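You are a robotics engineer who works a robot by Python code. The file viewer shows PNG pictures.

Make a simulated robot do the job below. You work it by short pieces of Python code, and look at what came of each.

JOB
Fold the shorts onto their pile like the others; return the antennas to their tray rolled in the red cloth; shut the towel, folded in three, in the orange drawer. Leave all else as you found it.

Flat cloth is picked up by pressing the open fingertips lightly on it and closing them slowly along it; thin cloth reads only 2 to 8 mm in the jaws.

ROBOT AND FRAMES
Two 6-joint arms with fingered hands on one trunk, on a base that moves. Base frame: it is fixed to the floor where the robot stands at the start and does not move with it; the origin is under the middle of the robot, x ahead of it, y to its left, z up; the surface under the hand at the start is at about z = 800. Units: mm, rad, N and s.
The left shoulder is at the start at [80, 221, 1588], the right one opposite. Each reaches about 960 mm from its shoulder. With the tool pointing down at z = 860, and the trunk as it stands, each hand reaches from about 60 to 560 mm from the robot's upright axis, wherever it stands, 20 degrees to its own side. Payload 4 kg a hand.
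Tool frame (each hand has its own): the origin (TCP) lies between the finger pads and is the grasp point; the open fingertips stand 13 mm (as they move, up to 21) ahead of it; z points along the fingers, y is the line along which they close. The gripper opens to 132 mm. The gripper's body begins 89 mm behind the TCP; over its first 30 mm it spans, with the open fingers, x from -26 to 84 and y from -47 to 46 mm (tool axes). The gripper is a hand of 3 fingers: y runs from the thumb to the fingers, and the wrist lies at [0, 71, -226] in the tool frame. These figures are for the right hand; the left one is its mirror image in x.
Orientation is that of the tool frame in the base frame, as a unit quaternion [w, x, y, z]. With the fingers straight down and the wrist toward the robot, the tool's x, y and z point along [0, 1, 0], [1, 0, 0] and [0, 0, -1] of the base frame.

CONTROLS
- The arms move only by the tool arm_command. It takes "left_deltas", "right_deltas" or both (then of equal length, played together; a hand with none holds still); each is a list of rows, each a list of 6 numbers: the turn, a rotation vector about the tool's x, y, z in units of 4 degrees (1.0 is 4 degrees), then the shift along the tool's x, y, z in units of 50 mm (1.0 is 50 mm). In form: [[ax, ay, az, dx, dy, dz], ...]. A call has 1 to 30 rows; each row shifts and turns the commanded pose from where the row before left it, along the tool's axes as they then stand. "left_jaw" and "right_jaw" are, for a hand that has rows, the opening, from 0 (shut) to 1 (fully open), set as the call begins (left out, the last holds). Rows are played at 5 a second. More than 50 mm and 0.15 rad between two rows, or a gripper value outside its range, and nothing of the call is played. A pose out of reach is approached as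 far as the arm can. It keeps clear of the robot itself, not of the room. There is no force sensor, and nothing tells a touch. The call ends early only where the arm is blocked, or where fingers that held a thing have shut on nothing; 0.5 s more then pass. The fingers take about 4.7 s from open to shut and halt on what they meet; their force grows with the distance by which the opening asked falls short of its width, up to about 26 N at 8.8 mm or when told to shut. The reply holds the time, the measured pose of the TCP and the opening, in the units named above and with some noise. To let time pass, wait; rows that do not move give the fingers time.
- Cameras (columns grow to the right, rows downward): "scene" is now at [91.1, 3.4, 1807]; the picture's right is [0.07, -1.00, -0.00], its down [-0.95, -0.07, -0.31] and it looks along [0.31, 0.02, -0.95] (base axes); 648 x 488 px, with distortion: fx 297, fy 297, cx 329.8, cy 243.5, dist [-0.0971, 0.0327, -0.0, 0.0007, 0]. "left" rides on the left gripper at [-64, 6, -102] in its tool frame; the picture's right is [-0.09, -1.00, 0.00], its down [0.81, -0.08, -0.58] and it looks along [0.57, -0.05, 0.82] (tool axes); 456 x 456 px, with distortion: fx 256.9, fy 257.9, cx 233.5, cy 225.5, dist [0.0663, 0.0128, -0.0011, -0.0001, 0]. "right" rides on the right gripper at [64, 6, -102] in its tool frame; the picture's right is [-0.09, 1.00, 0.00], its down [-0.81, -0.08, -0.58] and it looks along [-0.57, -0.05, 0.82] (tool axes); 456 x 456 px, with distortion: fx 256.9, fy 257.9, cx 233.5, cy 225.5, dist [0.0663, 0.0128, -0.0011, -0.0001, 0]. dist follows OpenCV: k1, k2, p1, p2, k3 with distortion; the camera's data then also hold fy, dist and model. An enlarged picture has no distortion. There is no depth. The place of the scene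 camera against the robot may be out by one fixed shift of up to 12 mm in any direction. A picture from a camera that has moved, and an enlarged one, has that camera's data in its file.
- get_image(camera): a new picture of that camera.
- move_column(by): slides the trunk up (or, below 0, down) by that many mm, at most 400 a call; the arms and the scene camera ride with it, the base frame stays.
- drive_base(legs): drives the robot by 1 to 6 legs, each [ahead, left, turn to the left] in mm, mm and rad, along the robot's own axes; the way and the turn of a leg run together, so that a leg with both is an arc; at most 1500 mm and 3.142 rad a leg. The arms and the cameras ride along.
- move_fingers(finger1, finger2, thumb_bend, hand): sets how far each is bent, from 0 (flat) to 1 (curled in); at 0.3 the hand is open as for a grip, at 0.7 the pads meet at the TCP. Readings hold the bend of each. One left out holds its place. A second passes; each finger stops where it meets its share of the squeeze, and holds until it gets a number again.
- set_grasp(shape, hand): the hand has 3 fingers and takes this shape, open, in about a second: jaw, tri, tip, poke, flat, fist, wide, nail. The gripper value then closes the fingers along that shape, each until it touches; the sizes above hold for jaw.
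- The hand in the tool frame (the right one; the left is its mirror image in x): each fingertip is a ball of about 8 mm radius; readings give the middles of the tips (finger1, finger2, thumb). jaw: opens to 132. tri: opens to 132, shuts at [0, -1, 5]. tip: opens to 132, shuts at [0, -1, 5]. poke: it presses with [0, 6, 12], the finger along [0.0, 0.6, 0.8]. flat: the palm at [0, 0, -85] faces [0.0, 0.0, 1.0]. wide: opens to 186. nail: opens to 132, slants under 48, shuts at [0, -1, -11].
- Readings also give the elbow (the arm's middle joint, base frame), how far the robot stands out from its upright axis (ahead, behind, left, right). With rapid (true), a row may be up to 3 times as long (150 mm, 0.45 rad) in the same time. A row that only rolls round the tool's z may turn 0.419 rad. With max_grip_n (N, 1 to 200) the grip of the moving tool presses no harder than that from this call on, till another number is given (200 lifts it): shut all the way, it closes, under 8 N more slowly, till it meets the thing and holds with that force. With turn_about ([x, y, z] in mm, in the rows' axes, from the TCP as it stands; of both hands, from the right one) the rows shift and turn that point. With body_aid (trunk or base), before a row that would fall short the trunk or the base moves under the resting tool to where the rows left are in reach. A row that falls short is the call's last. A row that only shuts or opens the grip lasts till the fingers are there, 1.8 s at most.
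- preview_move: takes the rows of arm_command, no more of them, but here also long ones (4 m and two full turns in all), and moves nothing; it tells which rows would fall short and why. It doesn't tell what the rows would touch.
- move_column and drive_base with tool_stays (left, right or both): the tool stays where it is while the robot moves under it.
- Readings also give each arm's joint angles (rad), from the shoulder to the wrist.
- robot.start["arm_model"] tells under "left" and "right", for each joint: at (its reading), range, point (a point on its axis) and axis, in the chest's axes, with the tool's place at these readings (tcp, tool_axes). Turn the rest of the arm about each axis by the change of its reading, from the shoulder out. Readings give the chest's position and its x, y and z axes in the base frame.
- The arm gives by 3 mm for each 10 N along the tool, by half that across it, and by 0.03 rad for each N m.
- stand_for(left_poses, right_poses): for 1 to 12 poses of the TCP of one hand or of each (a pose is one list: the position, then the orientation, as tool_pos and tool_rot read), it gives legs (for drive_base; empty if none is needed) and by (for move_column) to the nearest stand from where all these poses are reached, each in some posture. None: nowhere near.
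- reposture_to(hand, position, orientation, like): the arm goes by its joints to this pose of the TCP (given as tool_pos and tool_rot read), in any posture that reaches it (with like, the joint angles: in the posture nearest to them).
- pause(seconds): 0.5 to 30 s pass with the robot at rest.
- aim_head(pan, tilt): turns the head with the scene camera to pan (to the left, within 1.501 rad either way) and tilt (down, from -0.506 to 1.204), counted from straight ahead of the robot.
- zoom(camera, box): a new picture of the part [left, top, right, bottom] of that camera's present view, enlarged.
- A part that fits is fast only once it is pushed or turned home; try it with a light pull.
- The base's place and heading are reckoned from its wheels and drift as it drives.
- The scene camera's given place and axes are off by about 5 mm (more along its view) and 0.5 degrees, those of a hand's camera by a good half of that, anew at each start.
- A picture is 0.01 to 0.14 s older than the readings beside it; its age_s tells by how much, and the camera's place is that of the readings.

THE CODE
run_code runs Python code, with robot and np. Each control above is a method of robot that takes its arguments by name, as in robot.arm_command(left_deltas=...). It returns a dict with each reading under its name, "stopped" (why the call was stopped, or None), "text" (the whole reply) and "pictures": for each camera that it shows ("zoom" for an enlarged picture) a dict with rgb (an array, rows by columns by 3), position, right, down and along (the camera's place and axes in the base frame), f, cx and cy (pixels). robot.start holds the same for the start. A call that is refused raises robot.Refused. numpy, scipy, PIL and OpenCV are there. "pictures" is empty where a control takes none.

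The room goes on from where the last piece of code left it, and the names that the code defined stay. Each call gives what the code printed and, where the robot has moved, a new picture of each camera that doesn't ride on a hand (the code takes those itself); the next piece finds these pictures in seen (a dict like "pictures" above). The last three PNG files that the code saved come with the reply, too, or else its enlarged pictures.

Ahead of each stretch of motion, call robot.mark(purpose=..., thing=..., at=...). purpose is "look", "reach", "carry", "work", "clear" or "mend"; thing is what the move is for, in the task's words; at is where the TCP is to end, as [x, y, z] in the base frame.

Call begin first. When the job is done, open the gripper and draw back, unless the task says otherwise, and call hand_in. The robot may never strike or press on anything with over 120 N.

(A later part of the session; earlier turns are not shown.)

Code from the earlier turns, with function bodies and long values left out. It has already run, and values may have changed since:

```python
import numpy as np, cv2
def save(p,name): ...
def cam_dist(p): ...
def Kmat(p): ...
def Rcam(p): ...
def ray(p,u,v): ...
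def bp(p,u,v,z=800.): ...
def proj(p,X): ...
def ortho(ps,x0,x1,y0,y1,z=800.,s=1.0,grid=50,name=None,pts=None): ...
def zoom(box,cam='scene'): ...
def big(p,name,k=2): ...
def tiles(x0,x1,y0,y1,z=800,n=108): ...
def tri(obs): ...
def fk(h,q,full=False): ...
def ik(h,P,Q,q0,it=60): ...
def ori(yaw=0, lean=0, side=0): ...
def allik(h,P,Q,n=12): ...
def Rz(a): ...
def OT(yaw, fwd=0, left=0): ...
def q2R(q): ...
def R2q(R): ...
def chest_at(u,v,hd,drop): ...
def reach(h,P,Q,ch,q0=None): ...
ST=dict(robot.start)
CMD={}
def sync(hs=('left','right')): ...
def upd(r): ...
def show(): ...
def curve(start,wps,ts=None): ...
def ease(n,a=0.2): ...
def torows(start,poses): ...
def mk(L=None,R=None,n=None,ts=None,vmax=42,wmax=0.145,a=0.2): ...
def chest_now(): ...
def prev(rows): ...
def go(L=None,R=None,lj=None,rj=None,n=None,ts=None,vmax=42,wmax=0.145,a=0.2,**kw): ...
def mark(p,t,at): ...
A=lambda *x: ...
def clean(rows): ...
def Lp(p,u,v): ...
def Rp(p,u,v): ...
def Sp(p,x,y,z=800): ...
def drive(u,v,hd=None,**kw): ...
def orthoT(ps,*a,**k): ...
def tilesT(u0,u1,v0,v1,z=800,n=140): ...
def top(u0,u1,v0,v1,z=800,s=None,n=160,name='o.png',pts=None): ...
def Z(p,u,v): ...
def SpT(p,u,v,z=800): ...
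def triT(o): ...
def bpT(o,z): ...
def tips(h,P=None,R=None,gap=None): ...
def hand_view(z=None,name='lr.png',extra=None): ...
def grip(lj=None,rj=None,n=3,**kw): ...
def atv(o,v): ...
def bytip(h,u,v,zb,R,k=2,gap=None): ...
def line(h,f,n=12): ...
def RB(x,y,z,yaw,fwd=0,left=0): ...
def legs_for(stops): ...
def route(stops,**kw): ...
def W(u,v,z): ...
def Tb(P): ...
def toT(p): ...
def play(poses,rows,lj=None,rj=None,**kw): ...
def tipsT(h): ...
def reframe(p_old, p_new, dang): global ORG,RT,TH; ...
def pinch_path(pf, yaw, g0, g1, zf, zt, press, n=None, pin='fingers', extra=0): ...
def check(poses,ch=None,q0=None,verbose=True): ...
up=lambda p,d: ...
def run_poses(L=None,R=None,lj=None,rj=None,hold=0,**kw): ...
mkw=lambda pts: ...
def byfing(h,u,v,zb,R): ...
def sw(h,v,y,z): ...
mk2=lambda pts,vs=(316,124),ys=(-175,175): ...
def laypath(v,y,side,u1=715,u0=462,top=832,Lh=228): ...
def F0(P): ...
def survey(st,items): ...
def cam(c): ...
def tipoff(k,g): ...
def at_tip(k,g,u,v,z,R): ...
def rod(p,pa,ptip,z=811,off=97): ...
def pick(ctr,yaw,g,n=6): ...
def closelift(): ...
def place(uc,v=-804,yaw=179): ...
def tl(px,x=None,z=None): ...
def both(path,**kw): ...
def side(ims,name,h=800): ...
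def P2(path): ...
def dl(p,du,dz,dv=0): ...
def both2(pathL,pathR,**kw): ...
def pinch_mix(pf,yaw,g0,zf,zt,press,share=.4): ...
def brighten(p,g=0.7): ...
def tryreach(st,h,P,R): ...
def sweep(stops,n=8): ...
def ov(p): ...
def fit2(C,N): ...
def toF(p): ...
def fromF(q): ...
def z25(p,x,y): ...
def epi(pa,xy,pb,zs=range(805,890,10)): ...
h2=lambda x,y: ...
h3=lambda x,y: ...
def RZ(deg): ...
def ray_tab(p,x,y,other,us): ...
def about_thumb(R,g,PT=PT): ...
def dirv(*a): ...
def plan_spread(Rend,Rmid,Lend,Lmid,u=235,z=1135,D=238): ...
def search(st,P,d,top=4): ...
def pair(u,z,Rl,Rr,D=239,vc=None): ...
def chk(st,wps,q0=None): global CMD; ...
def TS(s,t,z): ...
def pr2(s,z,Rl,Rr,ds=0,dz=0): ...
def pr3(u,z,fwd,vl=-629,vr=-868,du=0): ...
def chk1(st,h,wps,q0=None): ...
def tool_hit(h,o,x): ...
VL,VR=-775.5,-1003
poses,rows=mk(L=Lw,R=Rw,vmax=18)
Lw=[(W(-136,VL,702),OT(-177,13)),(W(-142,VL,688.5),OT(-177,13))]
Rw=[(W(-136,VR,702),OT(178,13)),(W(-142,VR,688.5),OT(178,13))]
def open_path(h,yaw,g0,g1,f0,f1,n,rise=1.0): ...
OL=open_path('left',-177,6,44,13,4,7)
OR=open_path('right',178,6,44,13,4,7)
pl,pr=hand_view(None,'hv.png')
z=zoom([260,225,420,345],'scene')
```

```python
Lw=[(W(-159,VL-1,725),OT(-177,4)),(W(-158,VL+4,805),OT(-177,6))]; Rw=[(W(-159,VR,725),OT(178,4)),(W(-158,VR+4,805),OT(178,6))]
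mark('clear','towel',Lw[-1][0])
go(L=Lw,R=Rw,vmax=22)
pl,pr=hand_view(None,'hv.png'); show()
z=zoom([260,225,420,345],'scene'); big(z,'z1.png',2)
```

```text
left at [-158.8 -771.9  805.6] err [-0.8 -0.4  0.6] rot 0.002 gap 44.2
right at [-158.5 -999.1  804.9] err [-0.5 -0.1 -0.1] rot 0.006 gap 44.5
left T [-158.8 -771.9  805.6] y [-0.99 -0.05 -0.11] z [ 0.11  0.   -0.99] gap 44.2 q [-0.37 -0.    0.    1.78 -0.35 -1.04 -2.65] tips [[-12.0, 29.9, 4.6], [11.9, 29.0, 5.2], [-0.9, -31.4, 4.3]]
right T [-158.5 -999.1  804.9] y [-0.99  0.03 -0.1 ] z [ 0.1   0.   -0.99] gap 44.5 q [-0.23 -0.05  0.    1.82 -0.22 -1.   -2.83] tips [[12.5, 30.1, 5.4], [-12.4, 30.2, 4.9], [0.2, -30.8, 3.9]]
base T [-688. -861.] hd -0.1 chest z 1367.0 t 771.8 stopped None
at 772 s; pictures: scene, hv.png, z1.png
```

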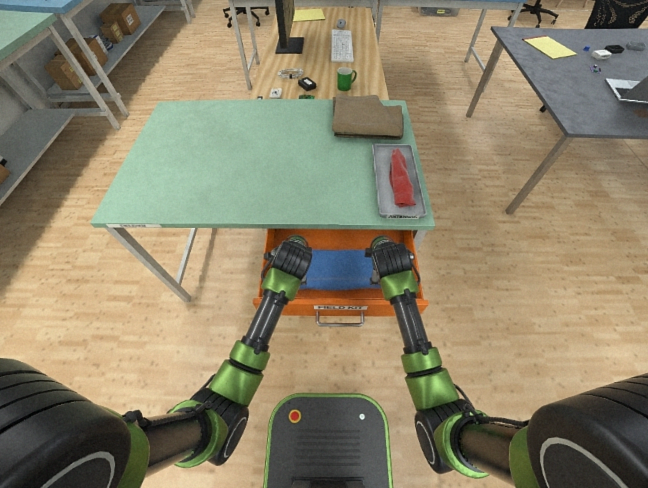

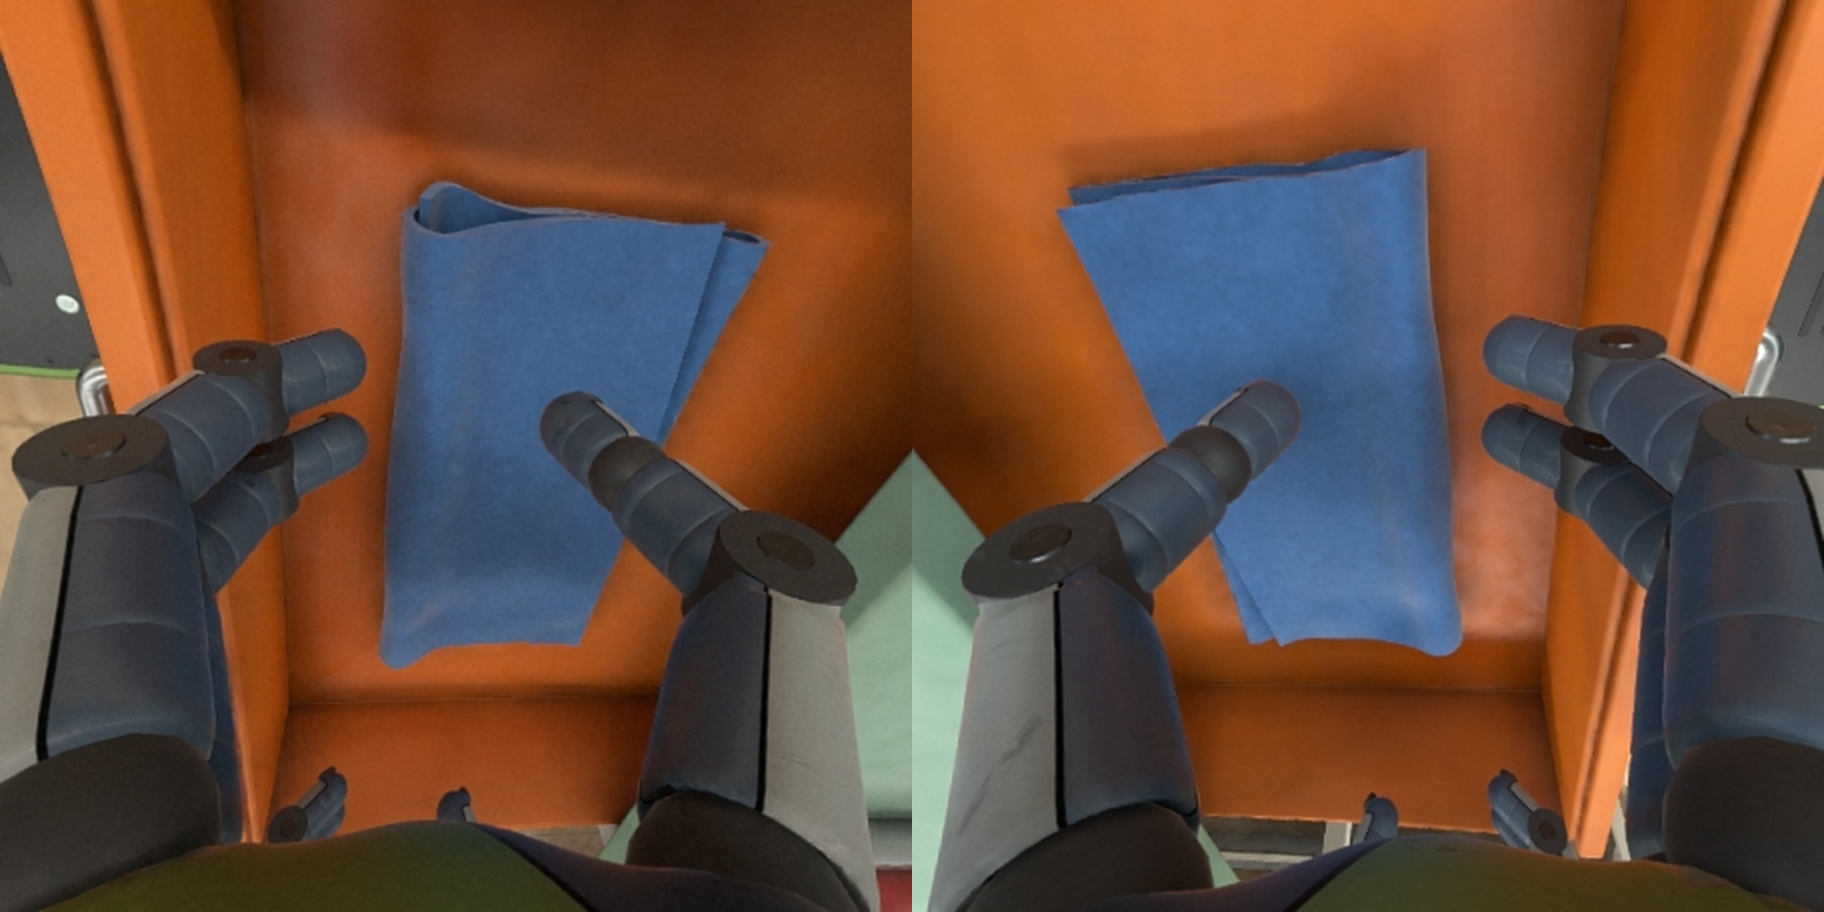

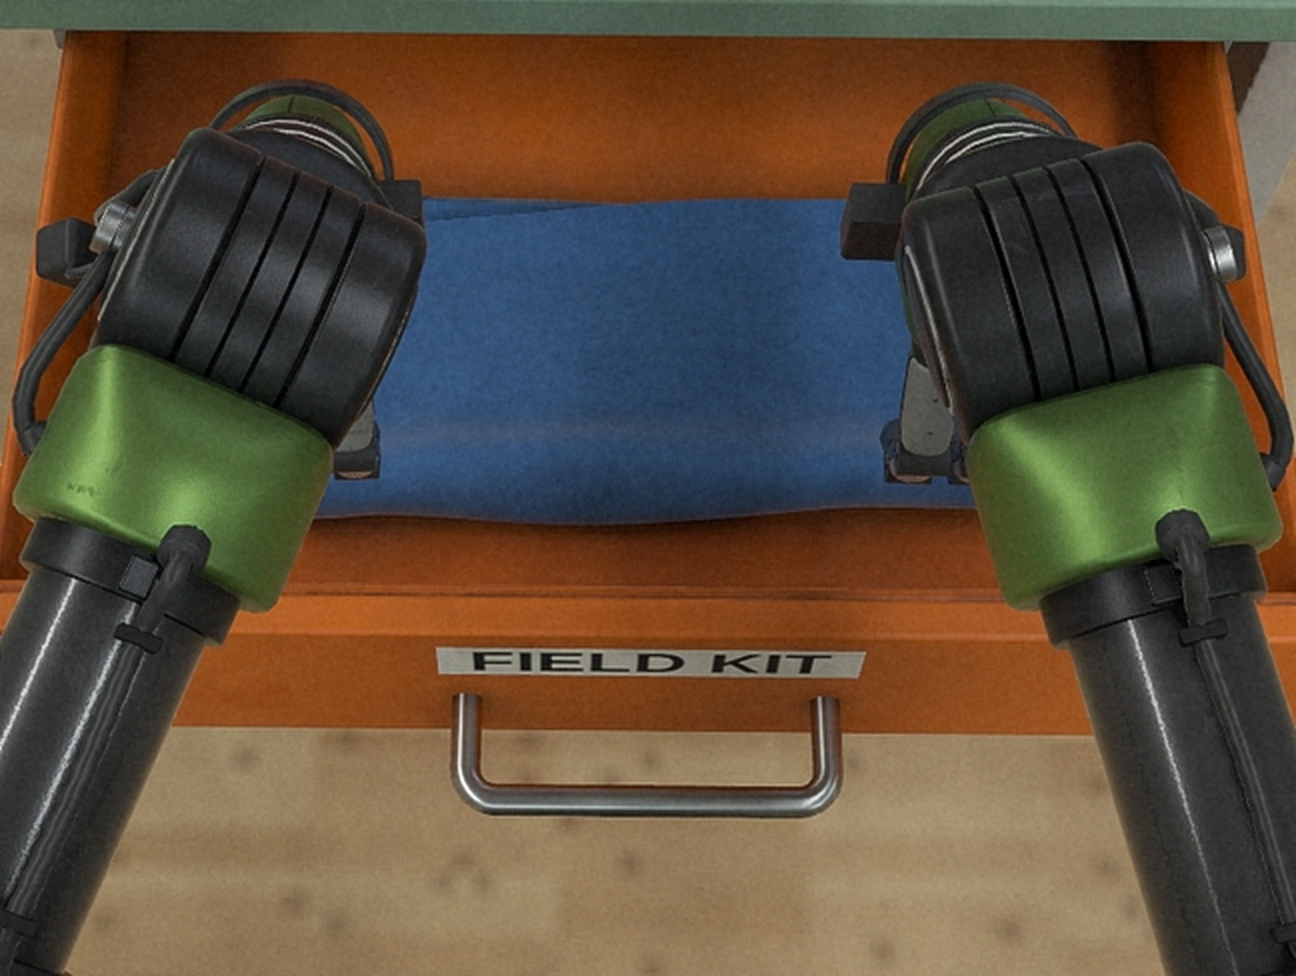

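```python
for nm,o,zz in [('near-left',Lp(pl,404,212),682),('far-left fold',Lp(pl,768,242),674),('flap left',Lp(pl,724,223),679),('near-right',Rp(pr,1424,150),682),('flap right',Rp(pr,1057,210),679),('far fold right',Rp(pr,1070,188),674),('near mid',(z,620/2,523/2),680),('far mid',(z,640/2,203/2),679)]:
    print(nm,bpT(o,zz).round(0))
a=zoom([190,70,400,150],'left'); b=zoom([60,50,270,130],'right')
big(a,'a.png',2); big(b,'b.png',2)
```

```text
near-left [-171. -752.  682.]
far-left fold [  -8. -748.  674.]
flap left [ -35. -742.  679.]
near-right [ -165. -1038.   682.]
flap right [   -8. -1031.   679.]
far fold right [  -15. -1038.   674.]
near mid [-174. -884.  680.]
far mid [ -16. -895.  679.]
at 772 s; pictures: a.png, b.png
```

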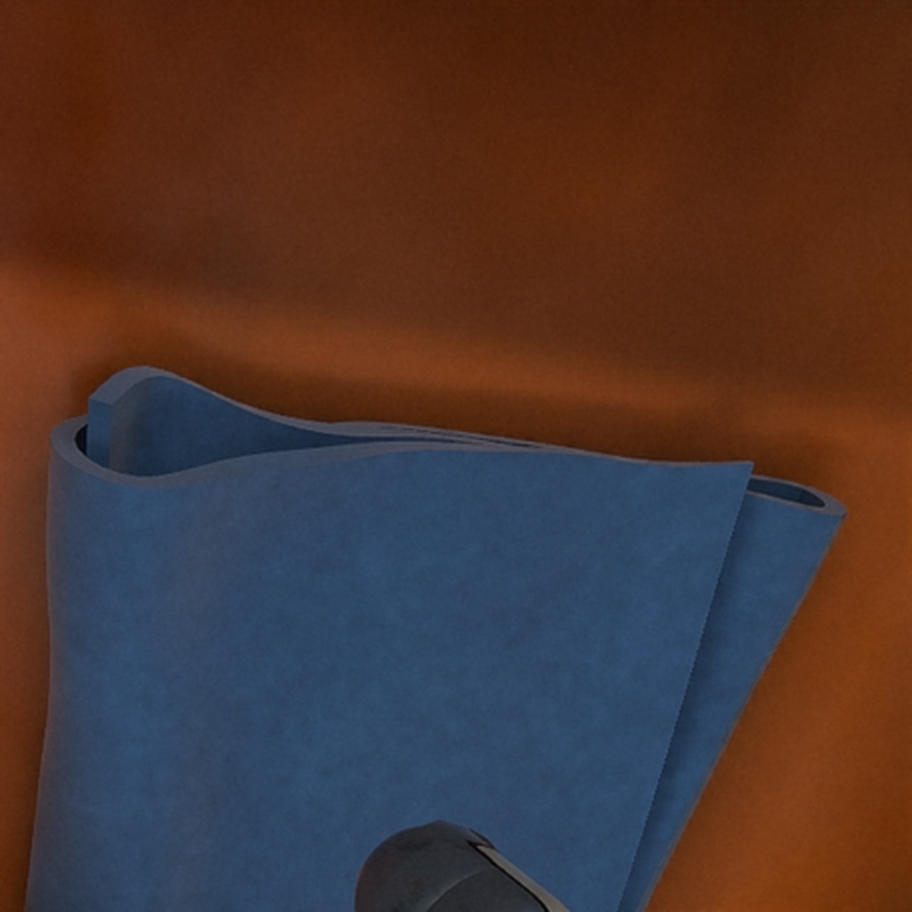

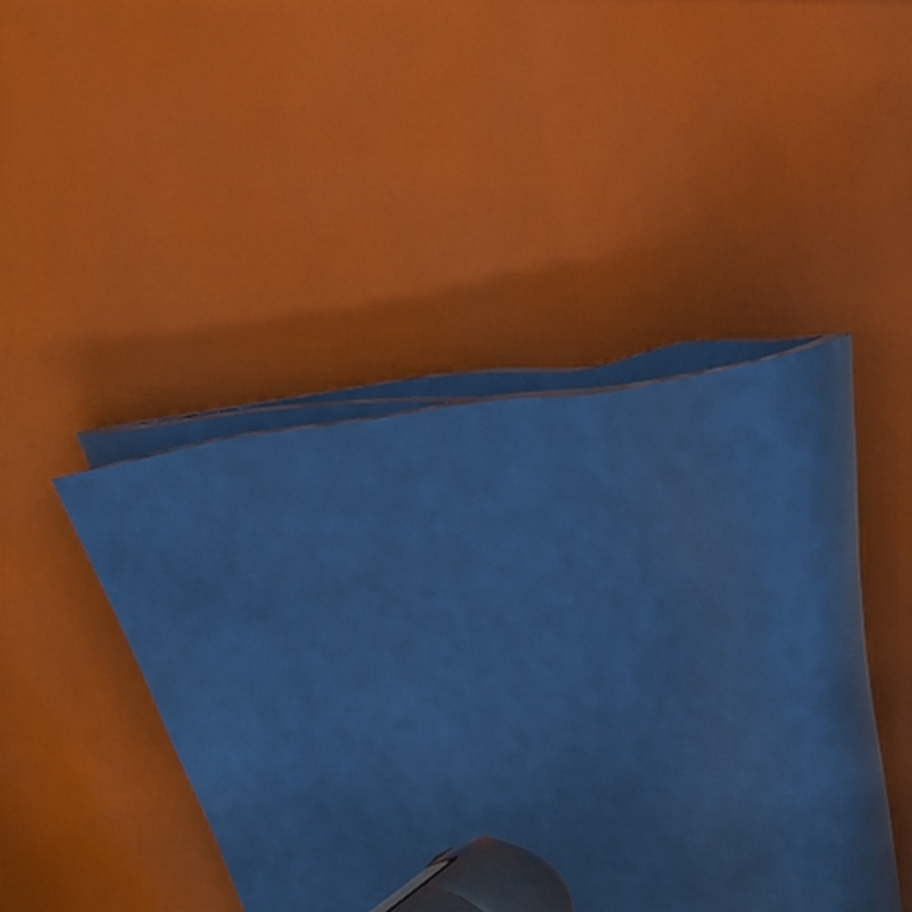

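```python
Rw=[(W(-232,-962,815),OT(179,13)),(W(-305,-908,792),OT(180,24)),(W(-318,-893,745),OT(180,29))]
Lw=[(W(-175,-720,840),OT(-176,7)),(W(-205,-650,875),OT(-174,9)),(W(-220,-610,890),OT(-172,10))]
poses,rows=mk(L=Lw,R=Rw,vmax=30); print(len(rows['left'])); check(poses)
r=robot.preview_move(left_deltas=rows['left'],right_deltas=rows['right']); print(r['text'][:600])
for P,R in poses['right']:
    print(Tb(P).round(0),'thumb',Tb(P+R@A(0,-31,4)).round(0),'wrist',Tb(P+R@A(0,71,-226)).round(0))
```

```text
10
left n 10 maxerr 17.0 bad [8, 9] margins [1.51 0.93 0.34 2.53 0.88 0.  ] step 0.06 min|j6| 1.05 joint-table 341 end [ 0.06 -0.22  0.    2.22 -0.05 -1.13 -3.  ]
right n 10 maxerr 0.1 bad [] margins [0.86 0.74 0.53 1.61 1.02 0.19] step 0.20 min|j6| 0.90 joint-table 347 end [-1.   -0.39  0.    1.78 -1.25 -0.98 -1.6 ]
arm-arm 225
left hand would fall short: row 9 (row 9: joint 6 at its end (1 is at the shoulder); short by 6.0 mm and 0.0 rad; the last pose is in reach with the trunk moved by 150.0 mm; with body_aid the robot looks for a place from which the rows are in reach)
left fingertips at the last pose, as now bent (base frame): [[198.0, 247.0, 880.0], [196.0, 223.0, 881.0], [257.0, 229.0, 892.0]]
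right fingertips at the last pose, as now bent (base frame): [[34.0, -23.0, 726.0], [40.0, 0.0, 726.0], [88.0, -25.0, 756.0]]
[-168. -995.  808.] thumb [-137. -996.  808.] wrist [-265. -993. 1024.]
[-190. -985.  812.] thumb [-158. -986.  813.] wrist [-295. -983. 1024.]
[-213. -973.  815.] thumb [-182. -974.  817.] wrist [-326. -971. 1023.]
[-235. -960.  815.] thumb [-204. -960.  818.] wrist [-357. -959. 1018.]
[-259. -944.  812.] thumb [-229. -944.  817.] wrist [-392. -943. 1008.]
[-283. -927.  805.] thumb [-252. -927.  812.] wrist [-426. -926.  994.]
[-301. -912.  796.] thumb [-270. -912.  804.] wrist [-454. -912.  977.]
[-311. -902.  781.] thumb [-281. -902.  791.] wrist [-472. -902.  955.]
[-317. -895.  757.] thumb [-287. -895.  768.] wrist [-485. -895.  924.]
[-318. -893.  745.] thumb [-289. -893.  757.] wrist [-490. -893.  908.]
at 772 s; pictures: scene
```

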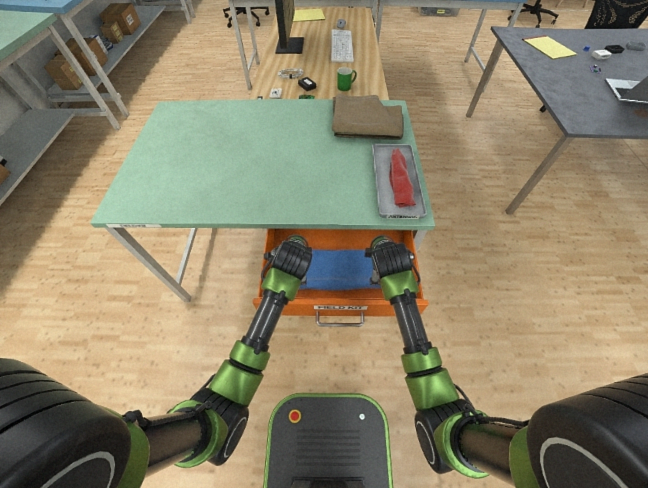

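```python
Lw=[(W(-175,-725,835),OT(-171,7)),(W(-205,-665,865),OT(-160,9)),(W(-220,-630,880),OT(-152,10))]
poses,rows=mk(L=Lw,R=Rw,vmax=30); print(len(rows['left'])); check(poses)
r=robot.preview_move(left_deltas=rows['left'],right_deltas=rows['right']); print(r['text'][:300])
if 'fall short' not in r['text'].split('\n')[0] or 'no row' in r['text'].lower():
    mark('reach','orange drawer',W(-294,-893,694))
    play(poses,rows,rj=30)
    pl,pr=hand_view(None,'hv.png'); show()
    z=zoom([290,280,400,362],'scene'); big(z,'z1.png',2)
```

```text
10
left n 10 maxerr 0.1 bad [] margins [1.51 0.94 0.38 2.47 0.8  0.34] step 0.06 min|j6| 1.05 joint-table 341 end [-0.09 -0.21  0.    2.18 -0.4  -1.21 -2.54]
right n 10 maxerr 0.1 bad [] margins [0.86 0.74 0.53 1.61 1.02 0.19] step 0.20 min|j6| 0.90 joint-table 347 end [-1.   -0.39  0.    1.78 -1.25 -0.98 -1.6 ]
arm-arm 223
every row is in reach
left fingertips at the last pose, as now bent (base frame): [[190.0, 217.0, 870.0], [195.0, 194.0, 872.0], [251.0, 220.0, 881.0]]
right fingertips at the last pose, as now bent (base frame): [[34.0, -23.0, 726.0], [40.0, 0.0, 726.0], [88.0, -25.0, 756.0]]
left at [-220.5 -630.6  880.9] err [-0.5 -0.6  0.9] rot 0.003 gap 44.2
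right at [-319.2 -893.   745.7] err [-1.2  0.   0.7] rot 0.007 gap 28.8
left T [-220.5 -630.6  880.9] y [-0.87 -0.47 -0.15] z [ 0.17 -0.   -0.99] gap 44.2 q [-0.09 -0.22  0.    2.19 -0.4  -1.22 -2.54] tips [[-12.0, 29.9, 4.6], [11.9, 29.0, 5.2], [-0.9, -31.4, 4.3]]
right T [-319.2 -893.   745.7] y [-0.87  0.   -0.49] z [ 0.49  0.   -0.87] gap 28.8 q [-1.02 -0.4   0.    1.79 -1.25 -0.99 -1.59] tips [[11.4, 22.7, 6.1], [-11.9, 22.7, 5.4], [-0.1, -23.8, 3.5]]
base T [-688. -861.] hd -0.1 chest z 1367.0 t 774.4 stopped None
at 774 s; pictures: scene, hv.png, z1.png
```

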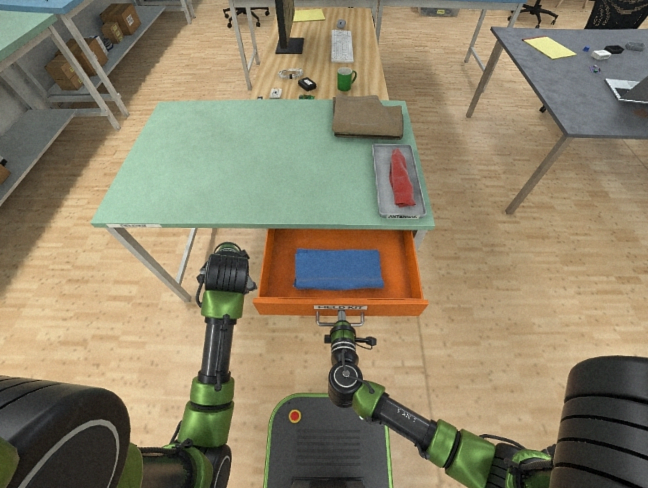

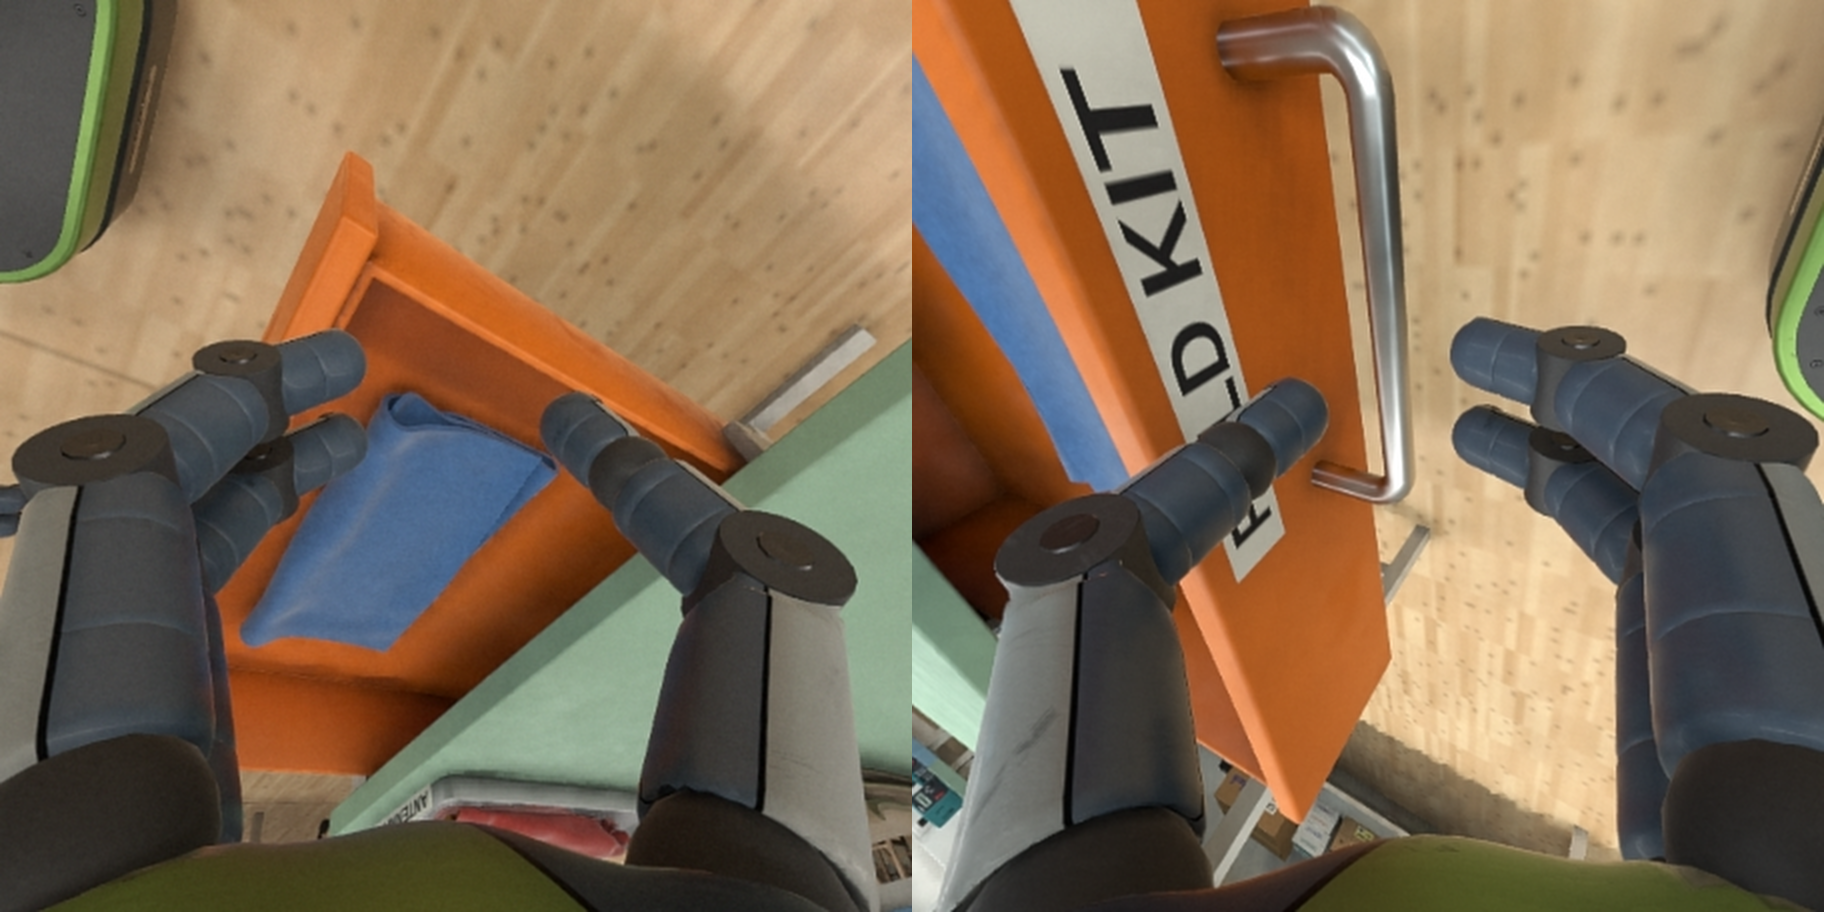

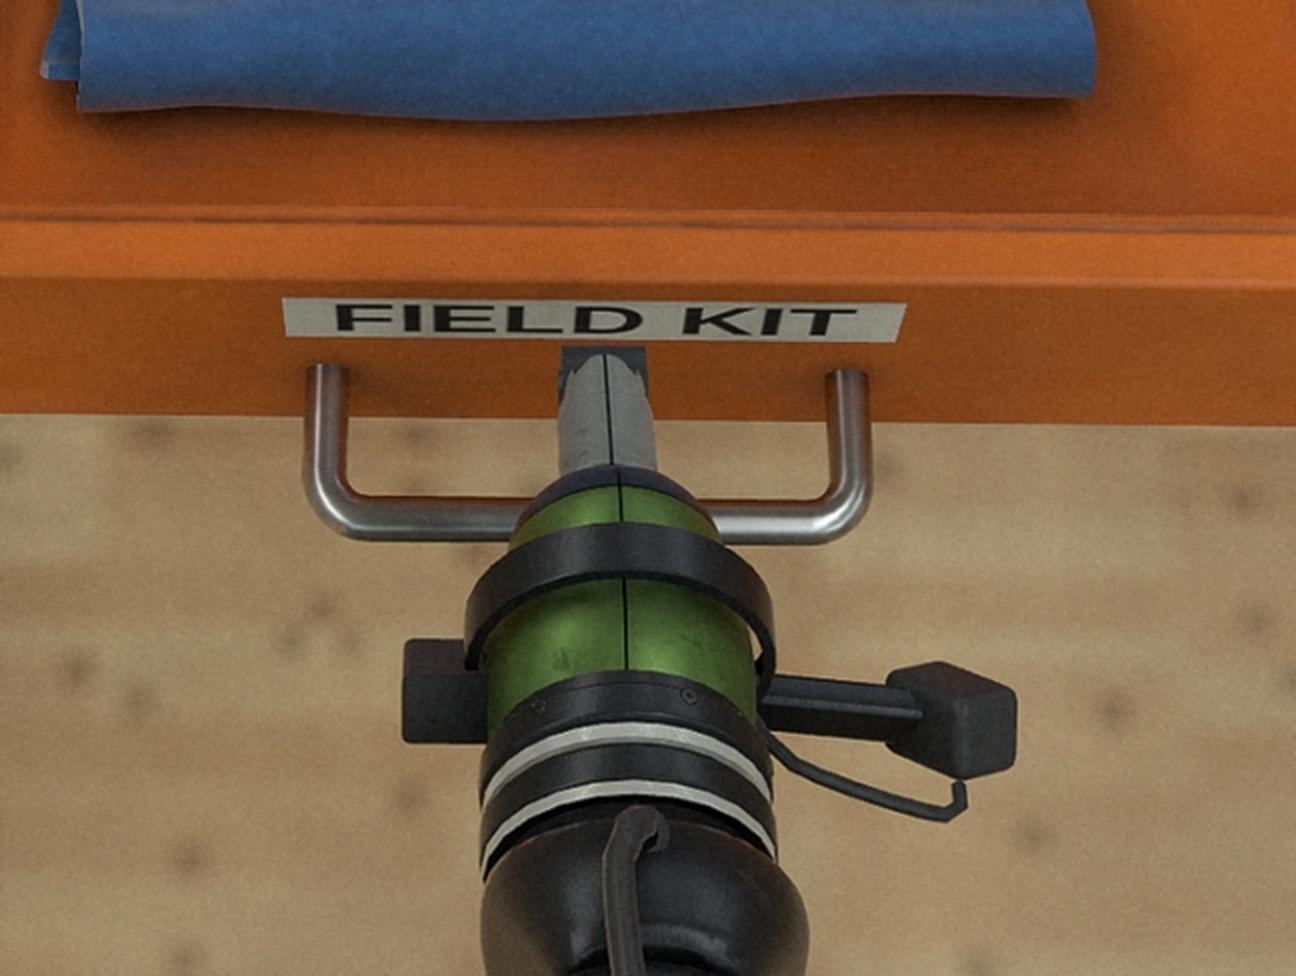

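```python
for zz in (692,696,700,704):
    print(zz,[bpT(o,zz).round(1)[:2].tolist() for o in (Rp(pr,1222,45),Rp(pr,1313,474),Rp(pr,1377,200),Rp(pr,1394,420))])
print(triT([Rp(pr,1222,45),(z,847/2,376/2)]),triT([Rp(pr,1313,474),(z,327/2,370/2)]))
z2=zoom([260,215,420,335],'scene'); big(z2,'z1.png',2)
Rg=[(W(-294,-893,696),OT(180,32))]
poses,rows=mk(R=Rg+[(W(-160,-893,696),OT(180,35)),(W(-22,-893,696),OT(180,36))],vmax=30); check(poses)
```

```text
692 [[-243.0, -965.5], [-241.0, -813.9], [-288.4, -928.2], [-287.1, -853.4]]
696 [[-246.6, -965.3], [-244.7, -817.9], [-290.7, -928.9], [-289.5, -856.3]]
700 [[-250.3, -965.0], [-248.3, -821.9], [-293.1, -929.7], [-291.9, -859.2]]
704 [[-253.9, -964.7], [-252.0, -825.9], [-295.4, -930.5], [-294.3, -862.0]]
(array([-263.1, -962.7,  713.8]), [1.4, 1.4]) (array([-253.9, -823.1,  702. ]), [3.4, 3.4])
right n 15 maxerr 0.0 bad [] margins [0.87 0.77 0.78 0.91 1.05 1.44] step 0.10 min|j6| 0.46 joint-table 215 end [-0.44  0.3   0.    0.81 -1.96 -0.46 -1.03]
at 774 s; pictures: z1.png
```

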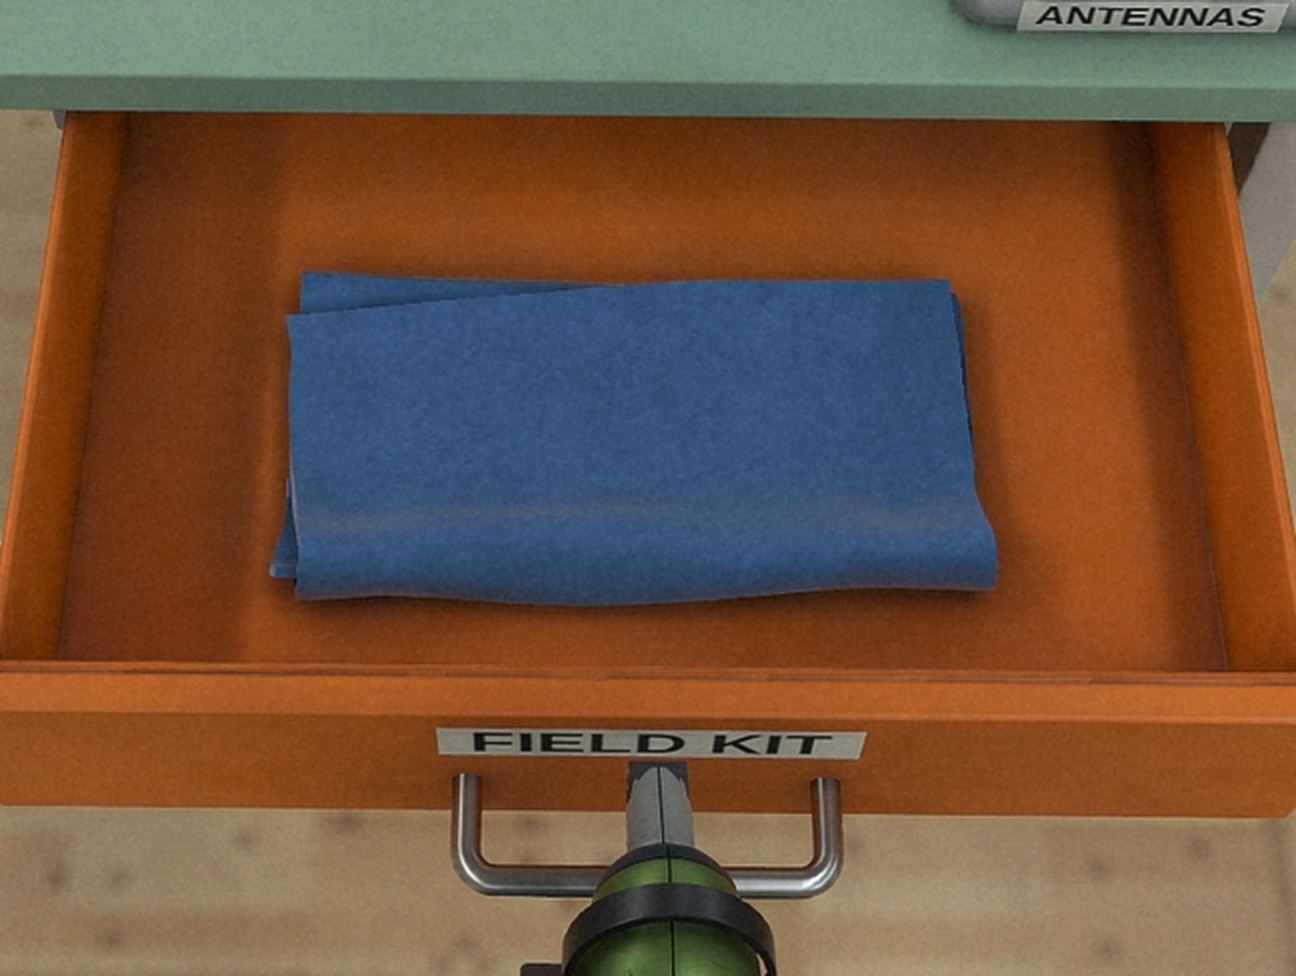

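```python
go(R=[(W(-292,-893,698),OT(180,33))],vmax=16)
grip(rj=0,n=4)
print(ST['right_finger_gap'],Tb(ST['right_tool_pos']).round(1),tipsT('right').round(0))
if ST['right_finger_gap']>5:
    mark('work','orange drawer',W(-20,-895,698))
    go(R=[(W(-160,-894,698),OT(180,35)),(W(-24,-895,698),OT(180,36))],vmax=24,a=0.3)
pl,pr=hand_view(None,'hv.png'); show()
z=zoom([240,180,450,290],'scene'); big(z,'z1.png',2)
```

```text
right at [-292.9 -892.7  698.3] err [-0.9  0.3  0.3] rot 0.003 gap 28.8
2.2 [-292.2 -893.4  693.9] [[-294. -905.  688.]
 [-293. -881.  688.]
 [-291. -893.  696.]]
left T [-220.3 -630.4  880.5] y [-0.87 -0.47 -0.15] z [ 0.17  0.   -0.99] gap 44.2 q [-0.09 -0.22  0.    2.19 -0.4  -1.22 -2.54] tips [[-12.0, 29.9, 4.6], [11.9, 29.0, 5.2], [-0.9, -31.4, 4.3]]
right T [-292.2 -893.4  693.9] y [-0.84  0.   -0.55] z [ 0.55 -0.   -0.84] gap 2.2 q [-0.96 -0.31  0.    1.53 -1.47 -0.91 -1.34] tips [[11.6, 5.2, 4.1], [-12.6, 4.2, 4.6], [0.0, -1.8, -1.0]]
base T [-688. -861.] hd -0.1 chest z 1366.8 t 777.7 stopped None
at 778 s; pictures: scene, hv.png, z1.png
```

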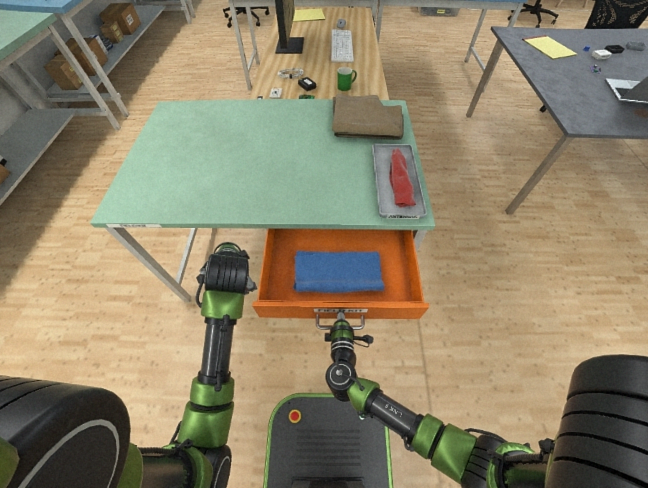

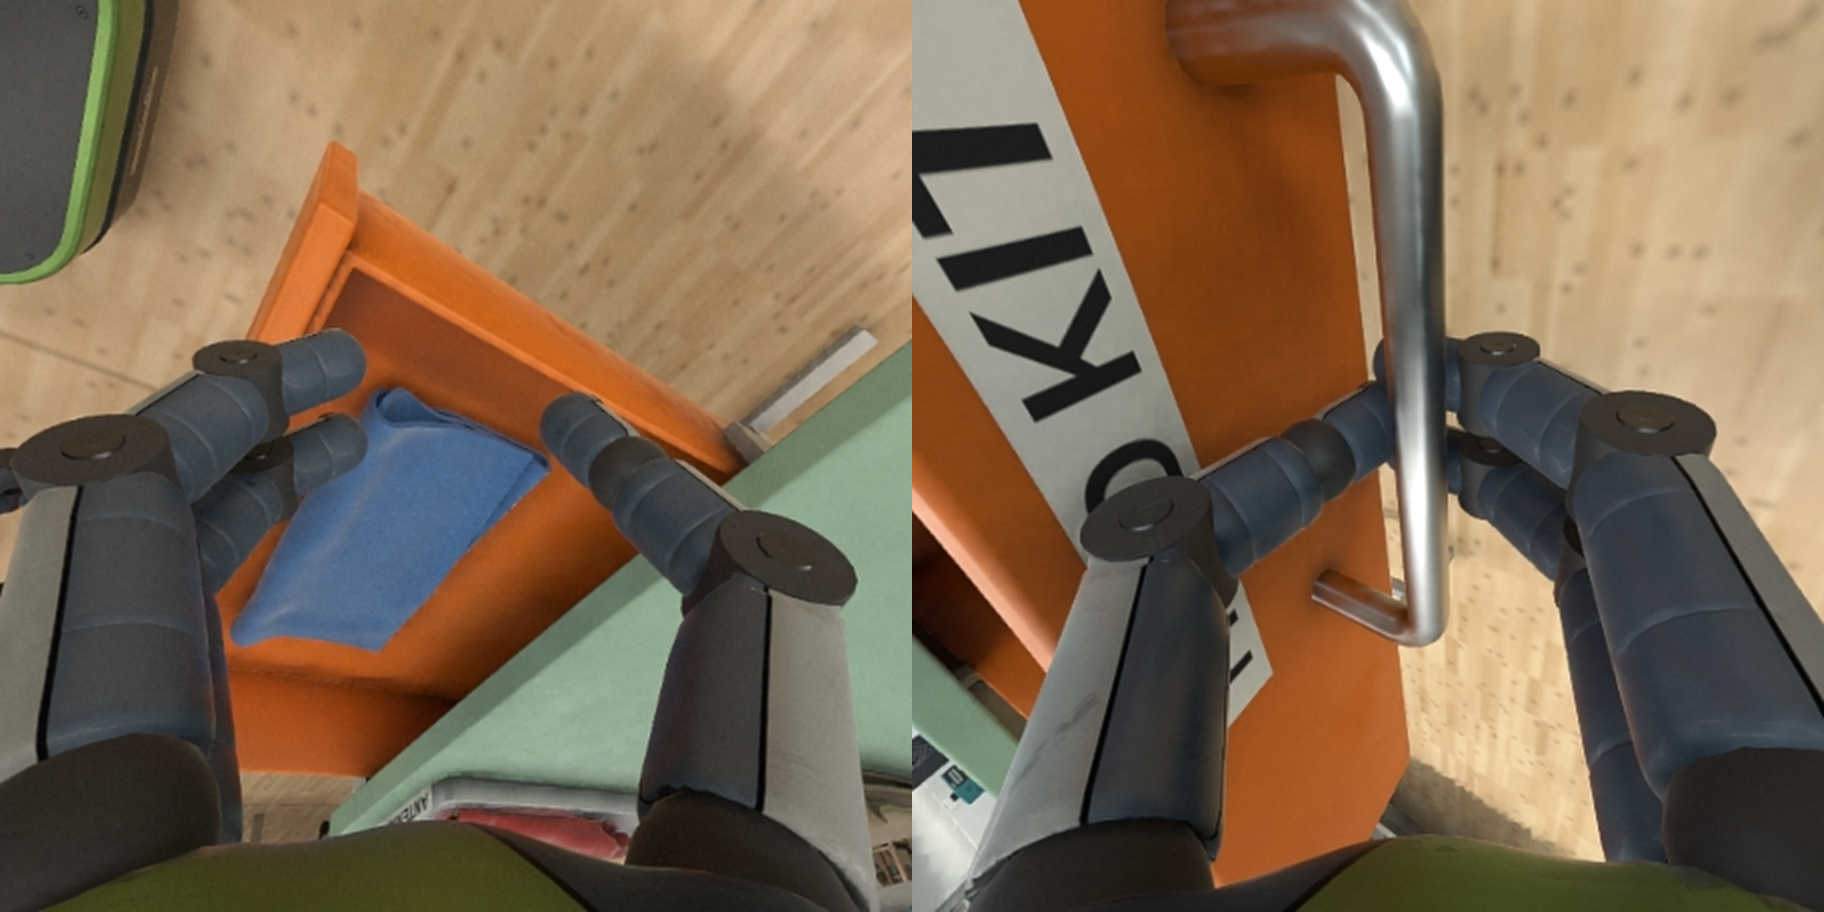

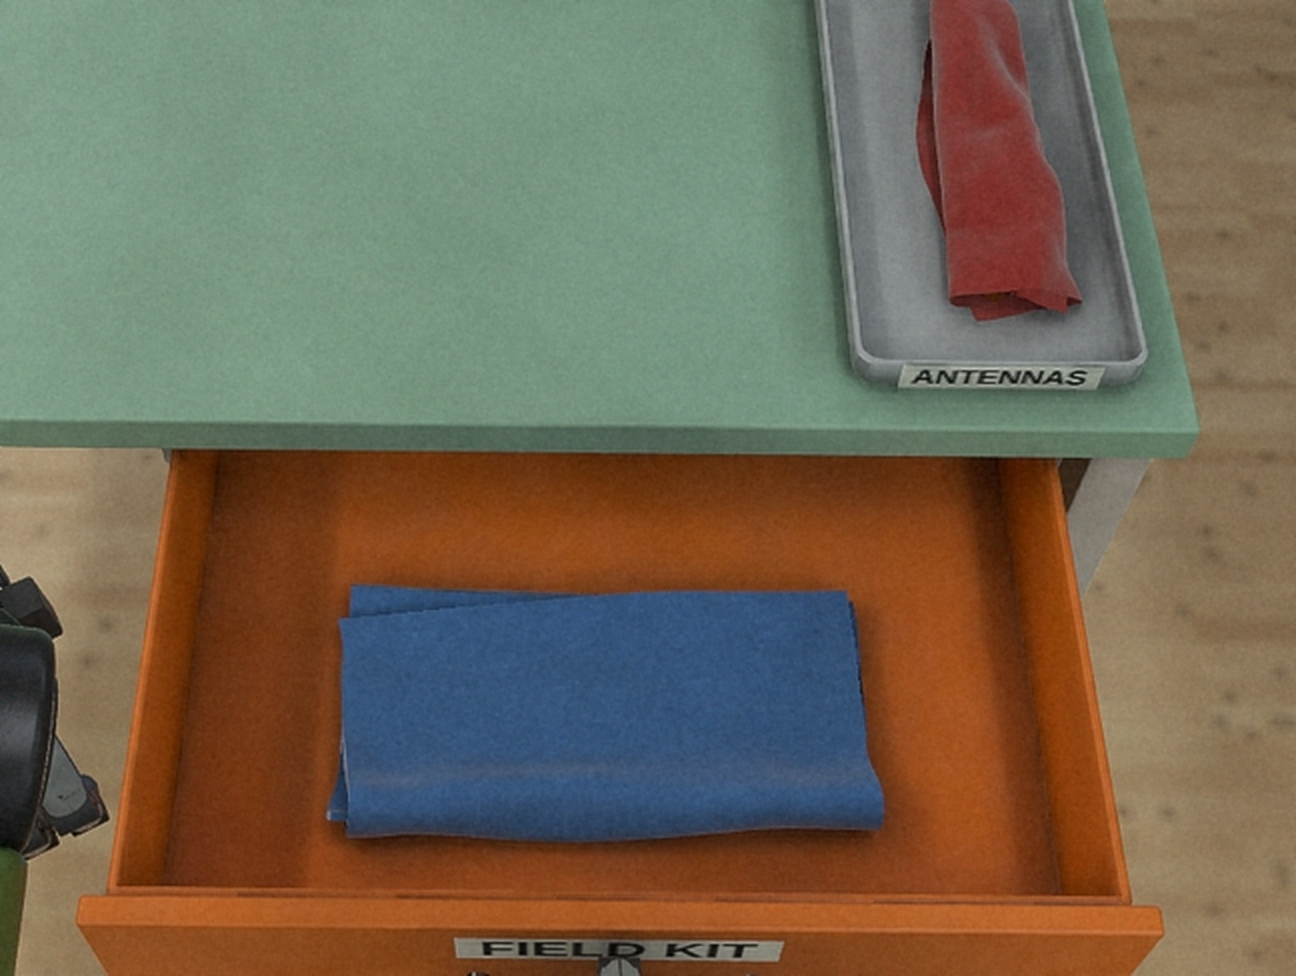

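```python
print([bpT(o,703).round(1)[:2].tolist() for o in (Rp(pr,1175,22),Rp(pr,1313,583),Rp(pr,1408,200),Rp(pr,1424,520))])
bar=np.mean([bpT(o,703)[0] for o in (Rp(pr,1408,200),Rp(pr,1424,520))]); print(bar)
uend=-292+(-25-bar); print(uend)
mark('work','orange drawer',W(uend,-895,697))
go(R=[(W(-160,-894,697),OT(180,34)),(W(uend-5,-895,697),OT(180,35))],vmax=24,a=0.3)
pl,pr=hand_view(None,'hv.png'); show()
z=zoom([240,180,450,290],'scene'); big(z,'z1.png',2)
```

```text
[[-262.7, -965.3], [-260.3, -826.8], [-305.0, -941.0], [-304.3, -873.3]]
-304.65
-12.350000000000023
right at [ -17.9 -895.1  693.7] err [-0.5 -0.1 -3.3] rot 0.005 gap 0.0
left T [-220.  -630.1  880. ] y [-0.87 -0.47 -0.15] z [ 0.17  0.   -0.99] gap 44.2 q [-0.09 -0.22  0.    2.2  -0.4  -1.22 -2.54] tips [[-12.0, 29.9, 4.6], [11.9, 29.0, 5.2], [-0.9, -31.4, 4.3]]
right T [ -17.9 -895.1  693.7] y [-0.82 -0.   -0.58] z [ 0.58 -0.   -0.82] gap 0.0 q [-0.44  0.3   0.    0.83 -1.93 -0.45 -1.06] tips [[11.7, 3.2, 4.2], [-12.7, 3.8, 4.1], [-0.8, 1.0, -0.8]]
base T [-688. -861.] hd -0.1 chest z 1366.9 t 781.2 stopped None
at 781 s; pictures: scene, hv.png, z1.png
```

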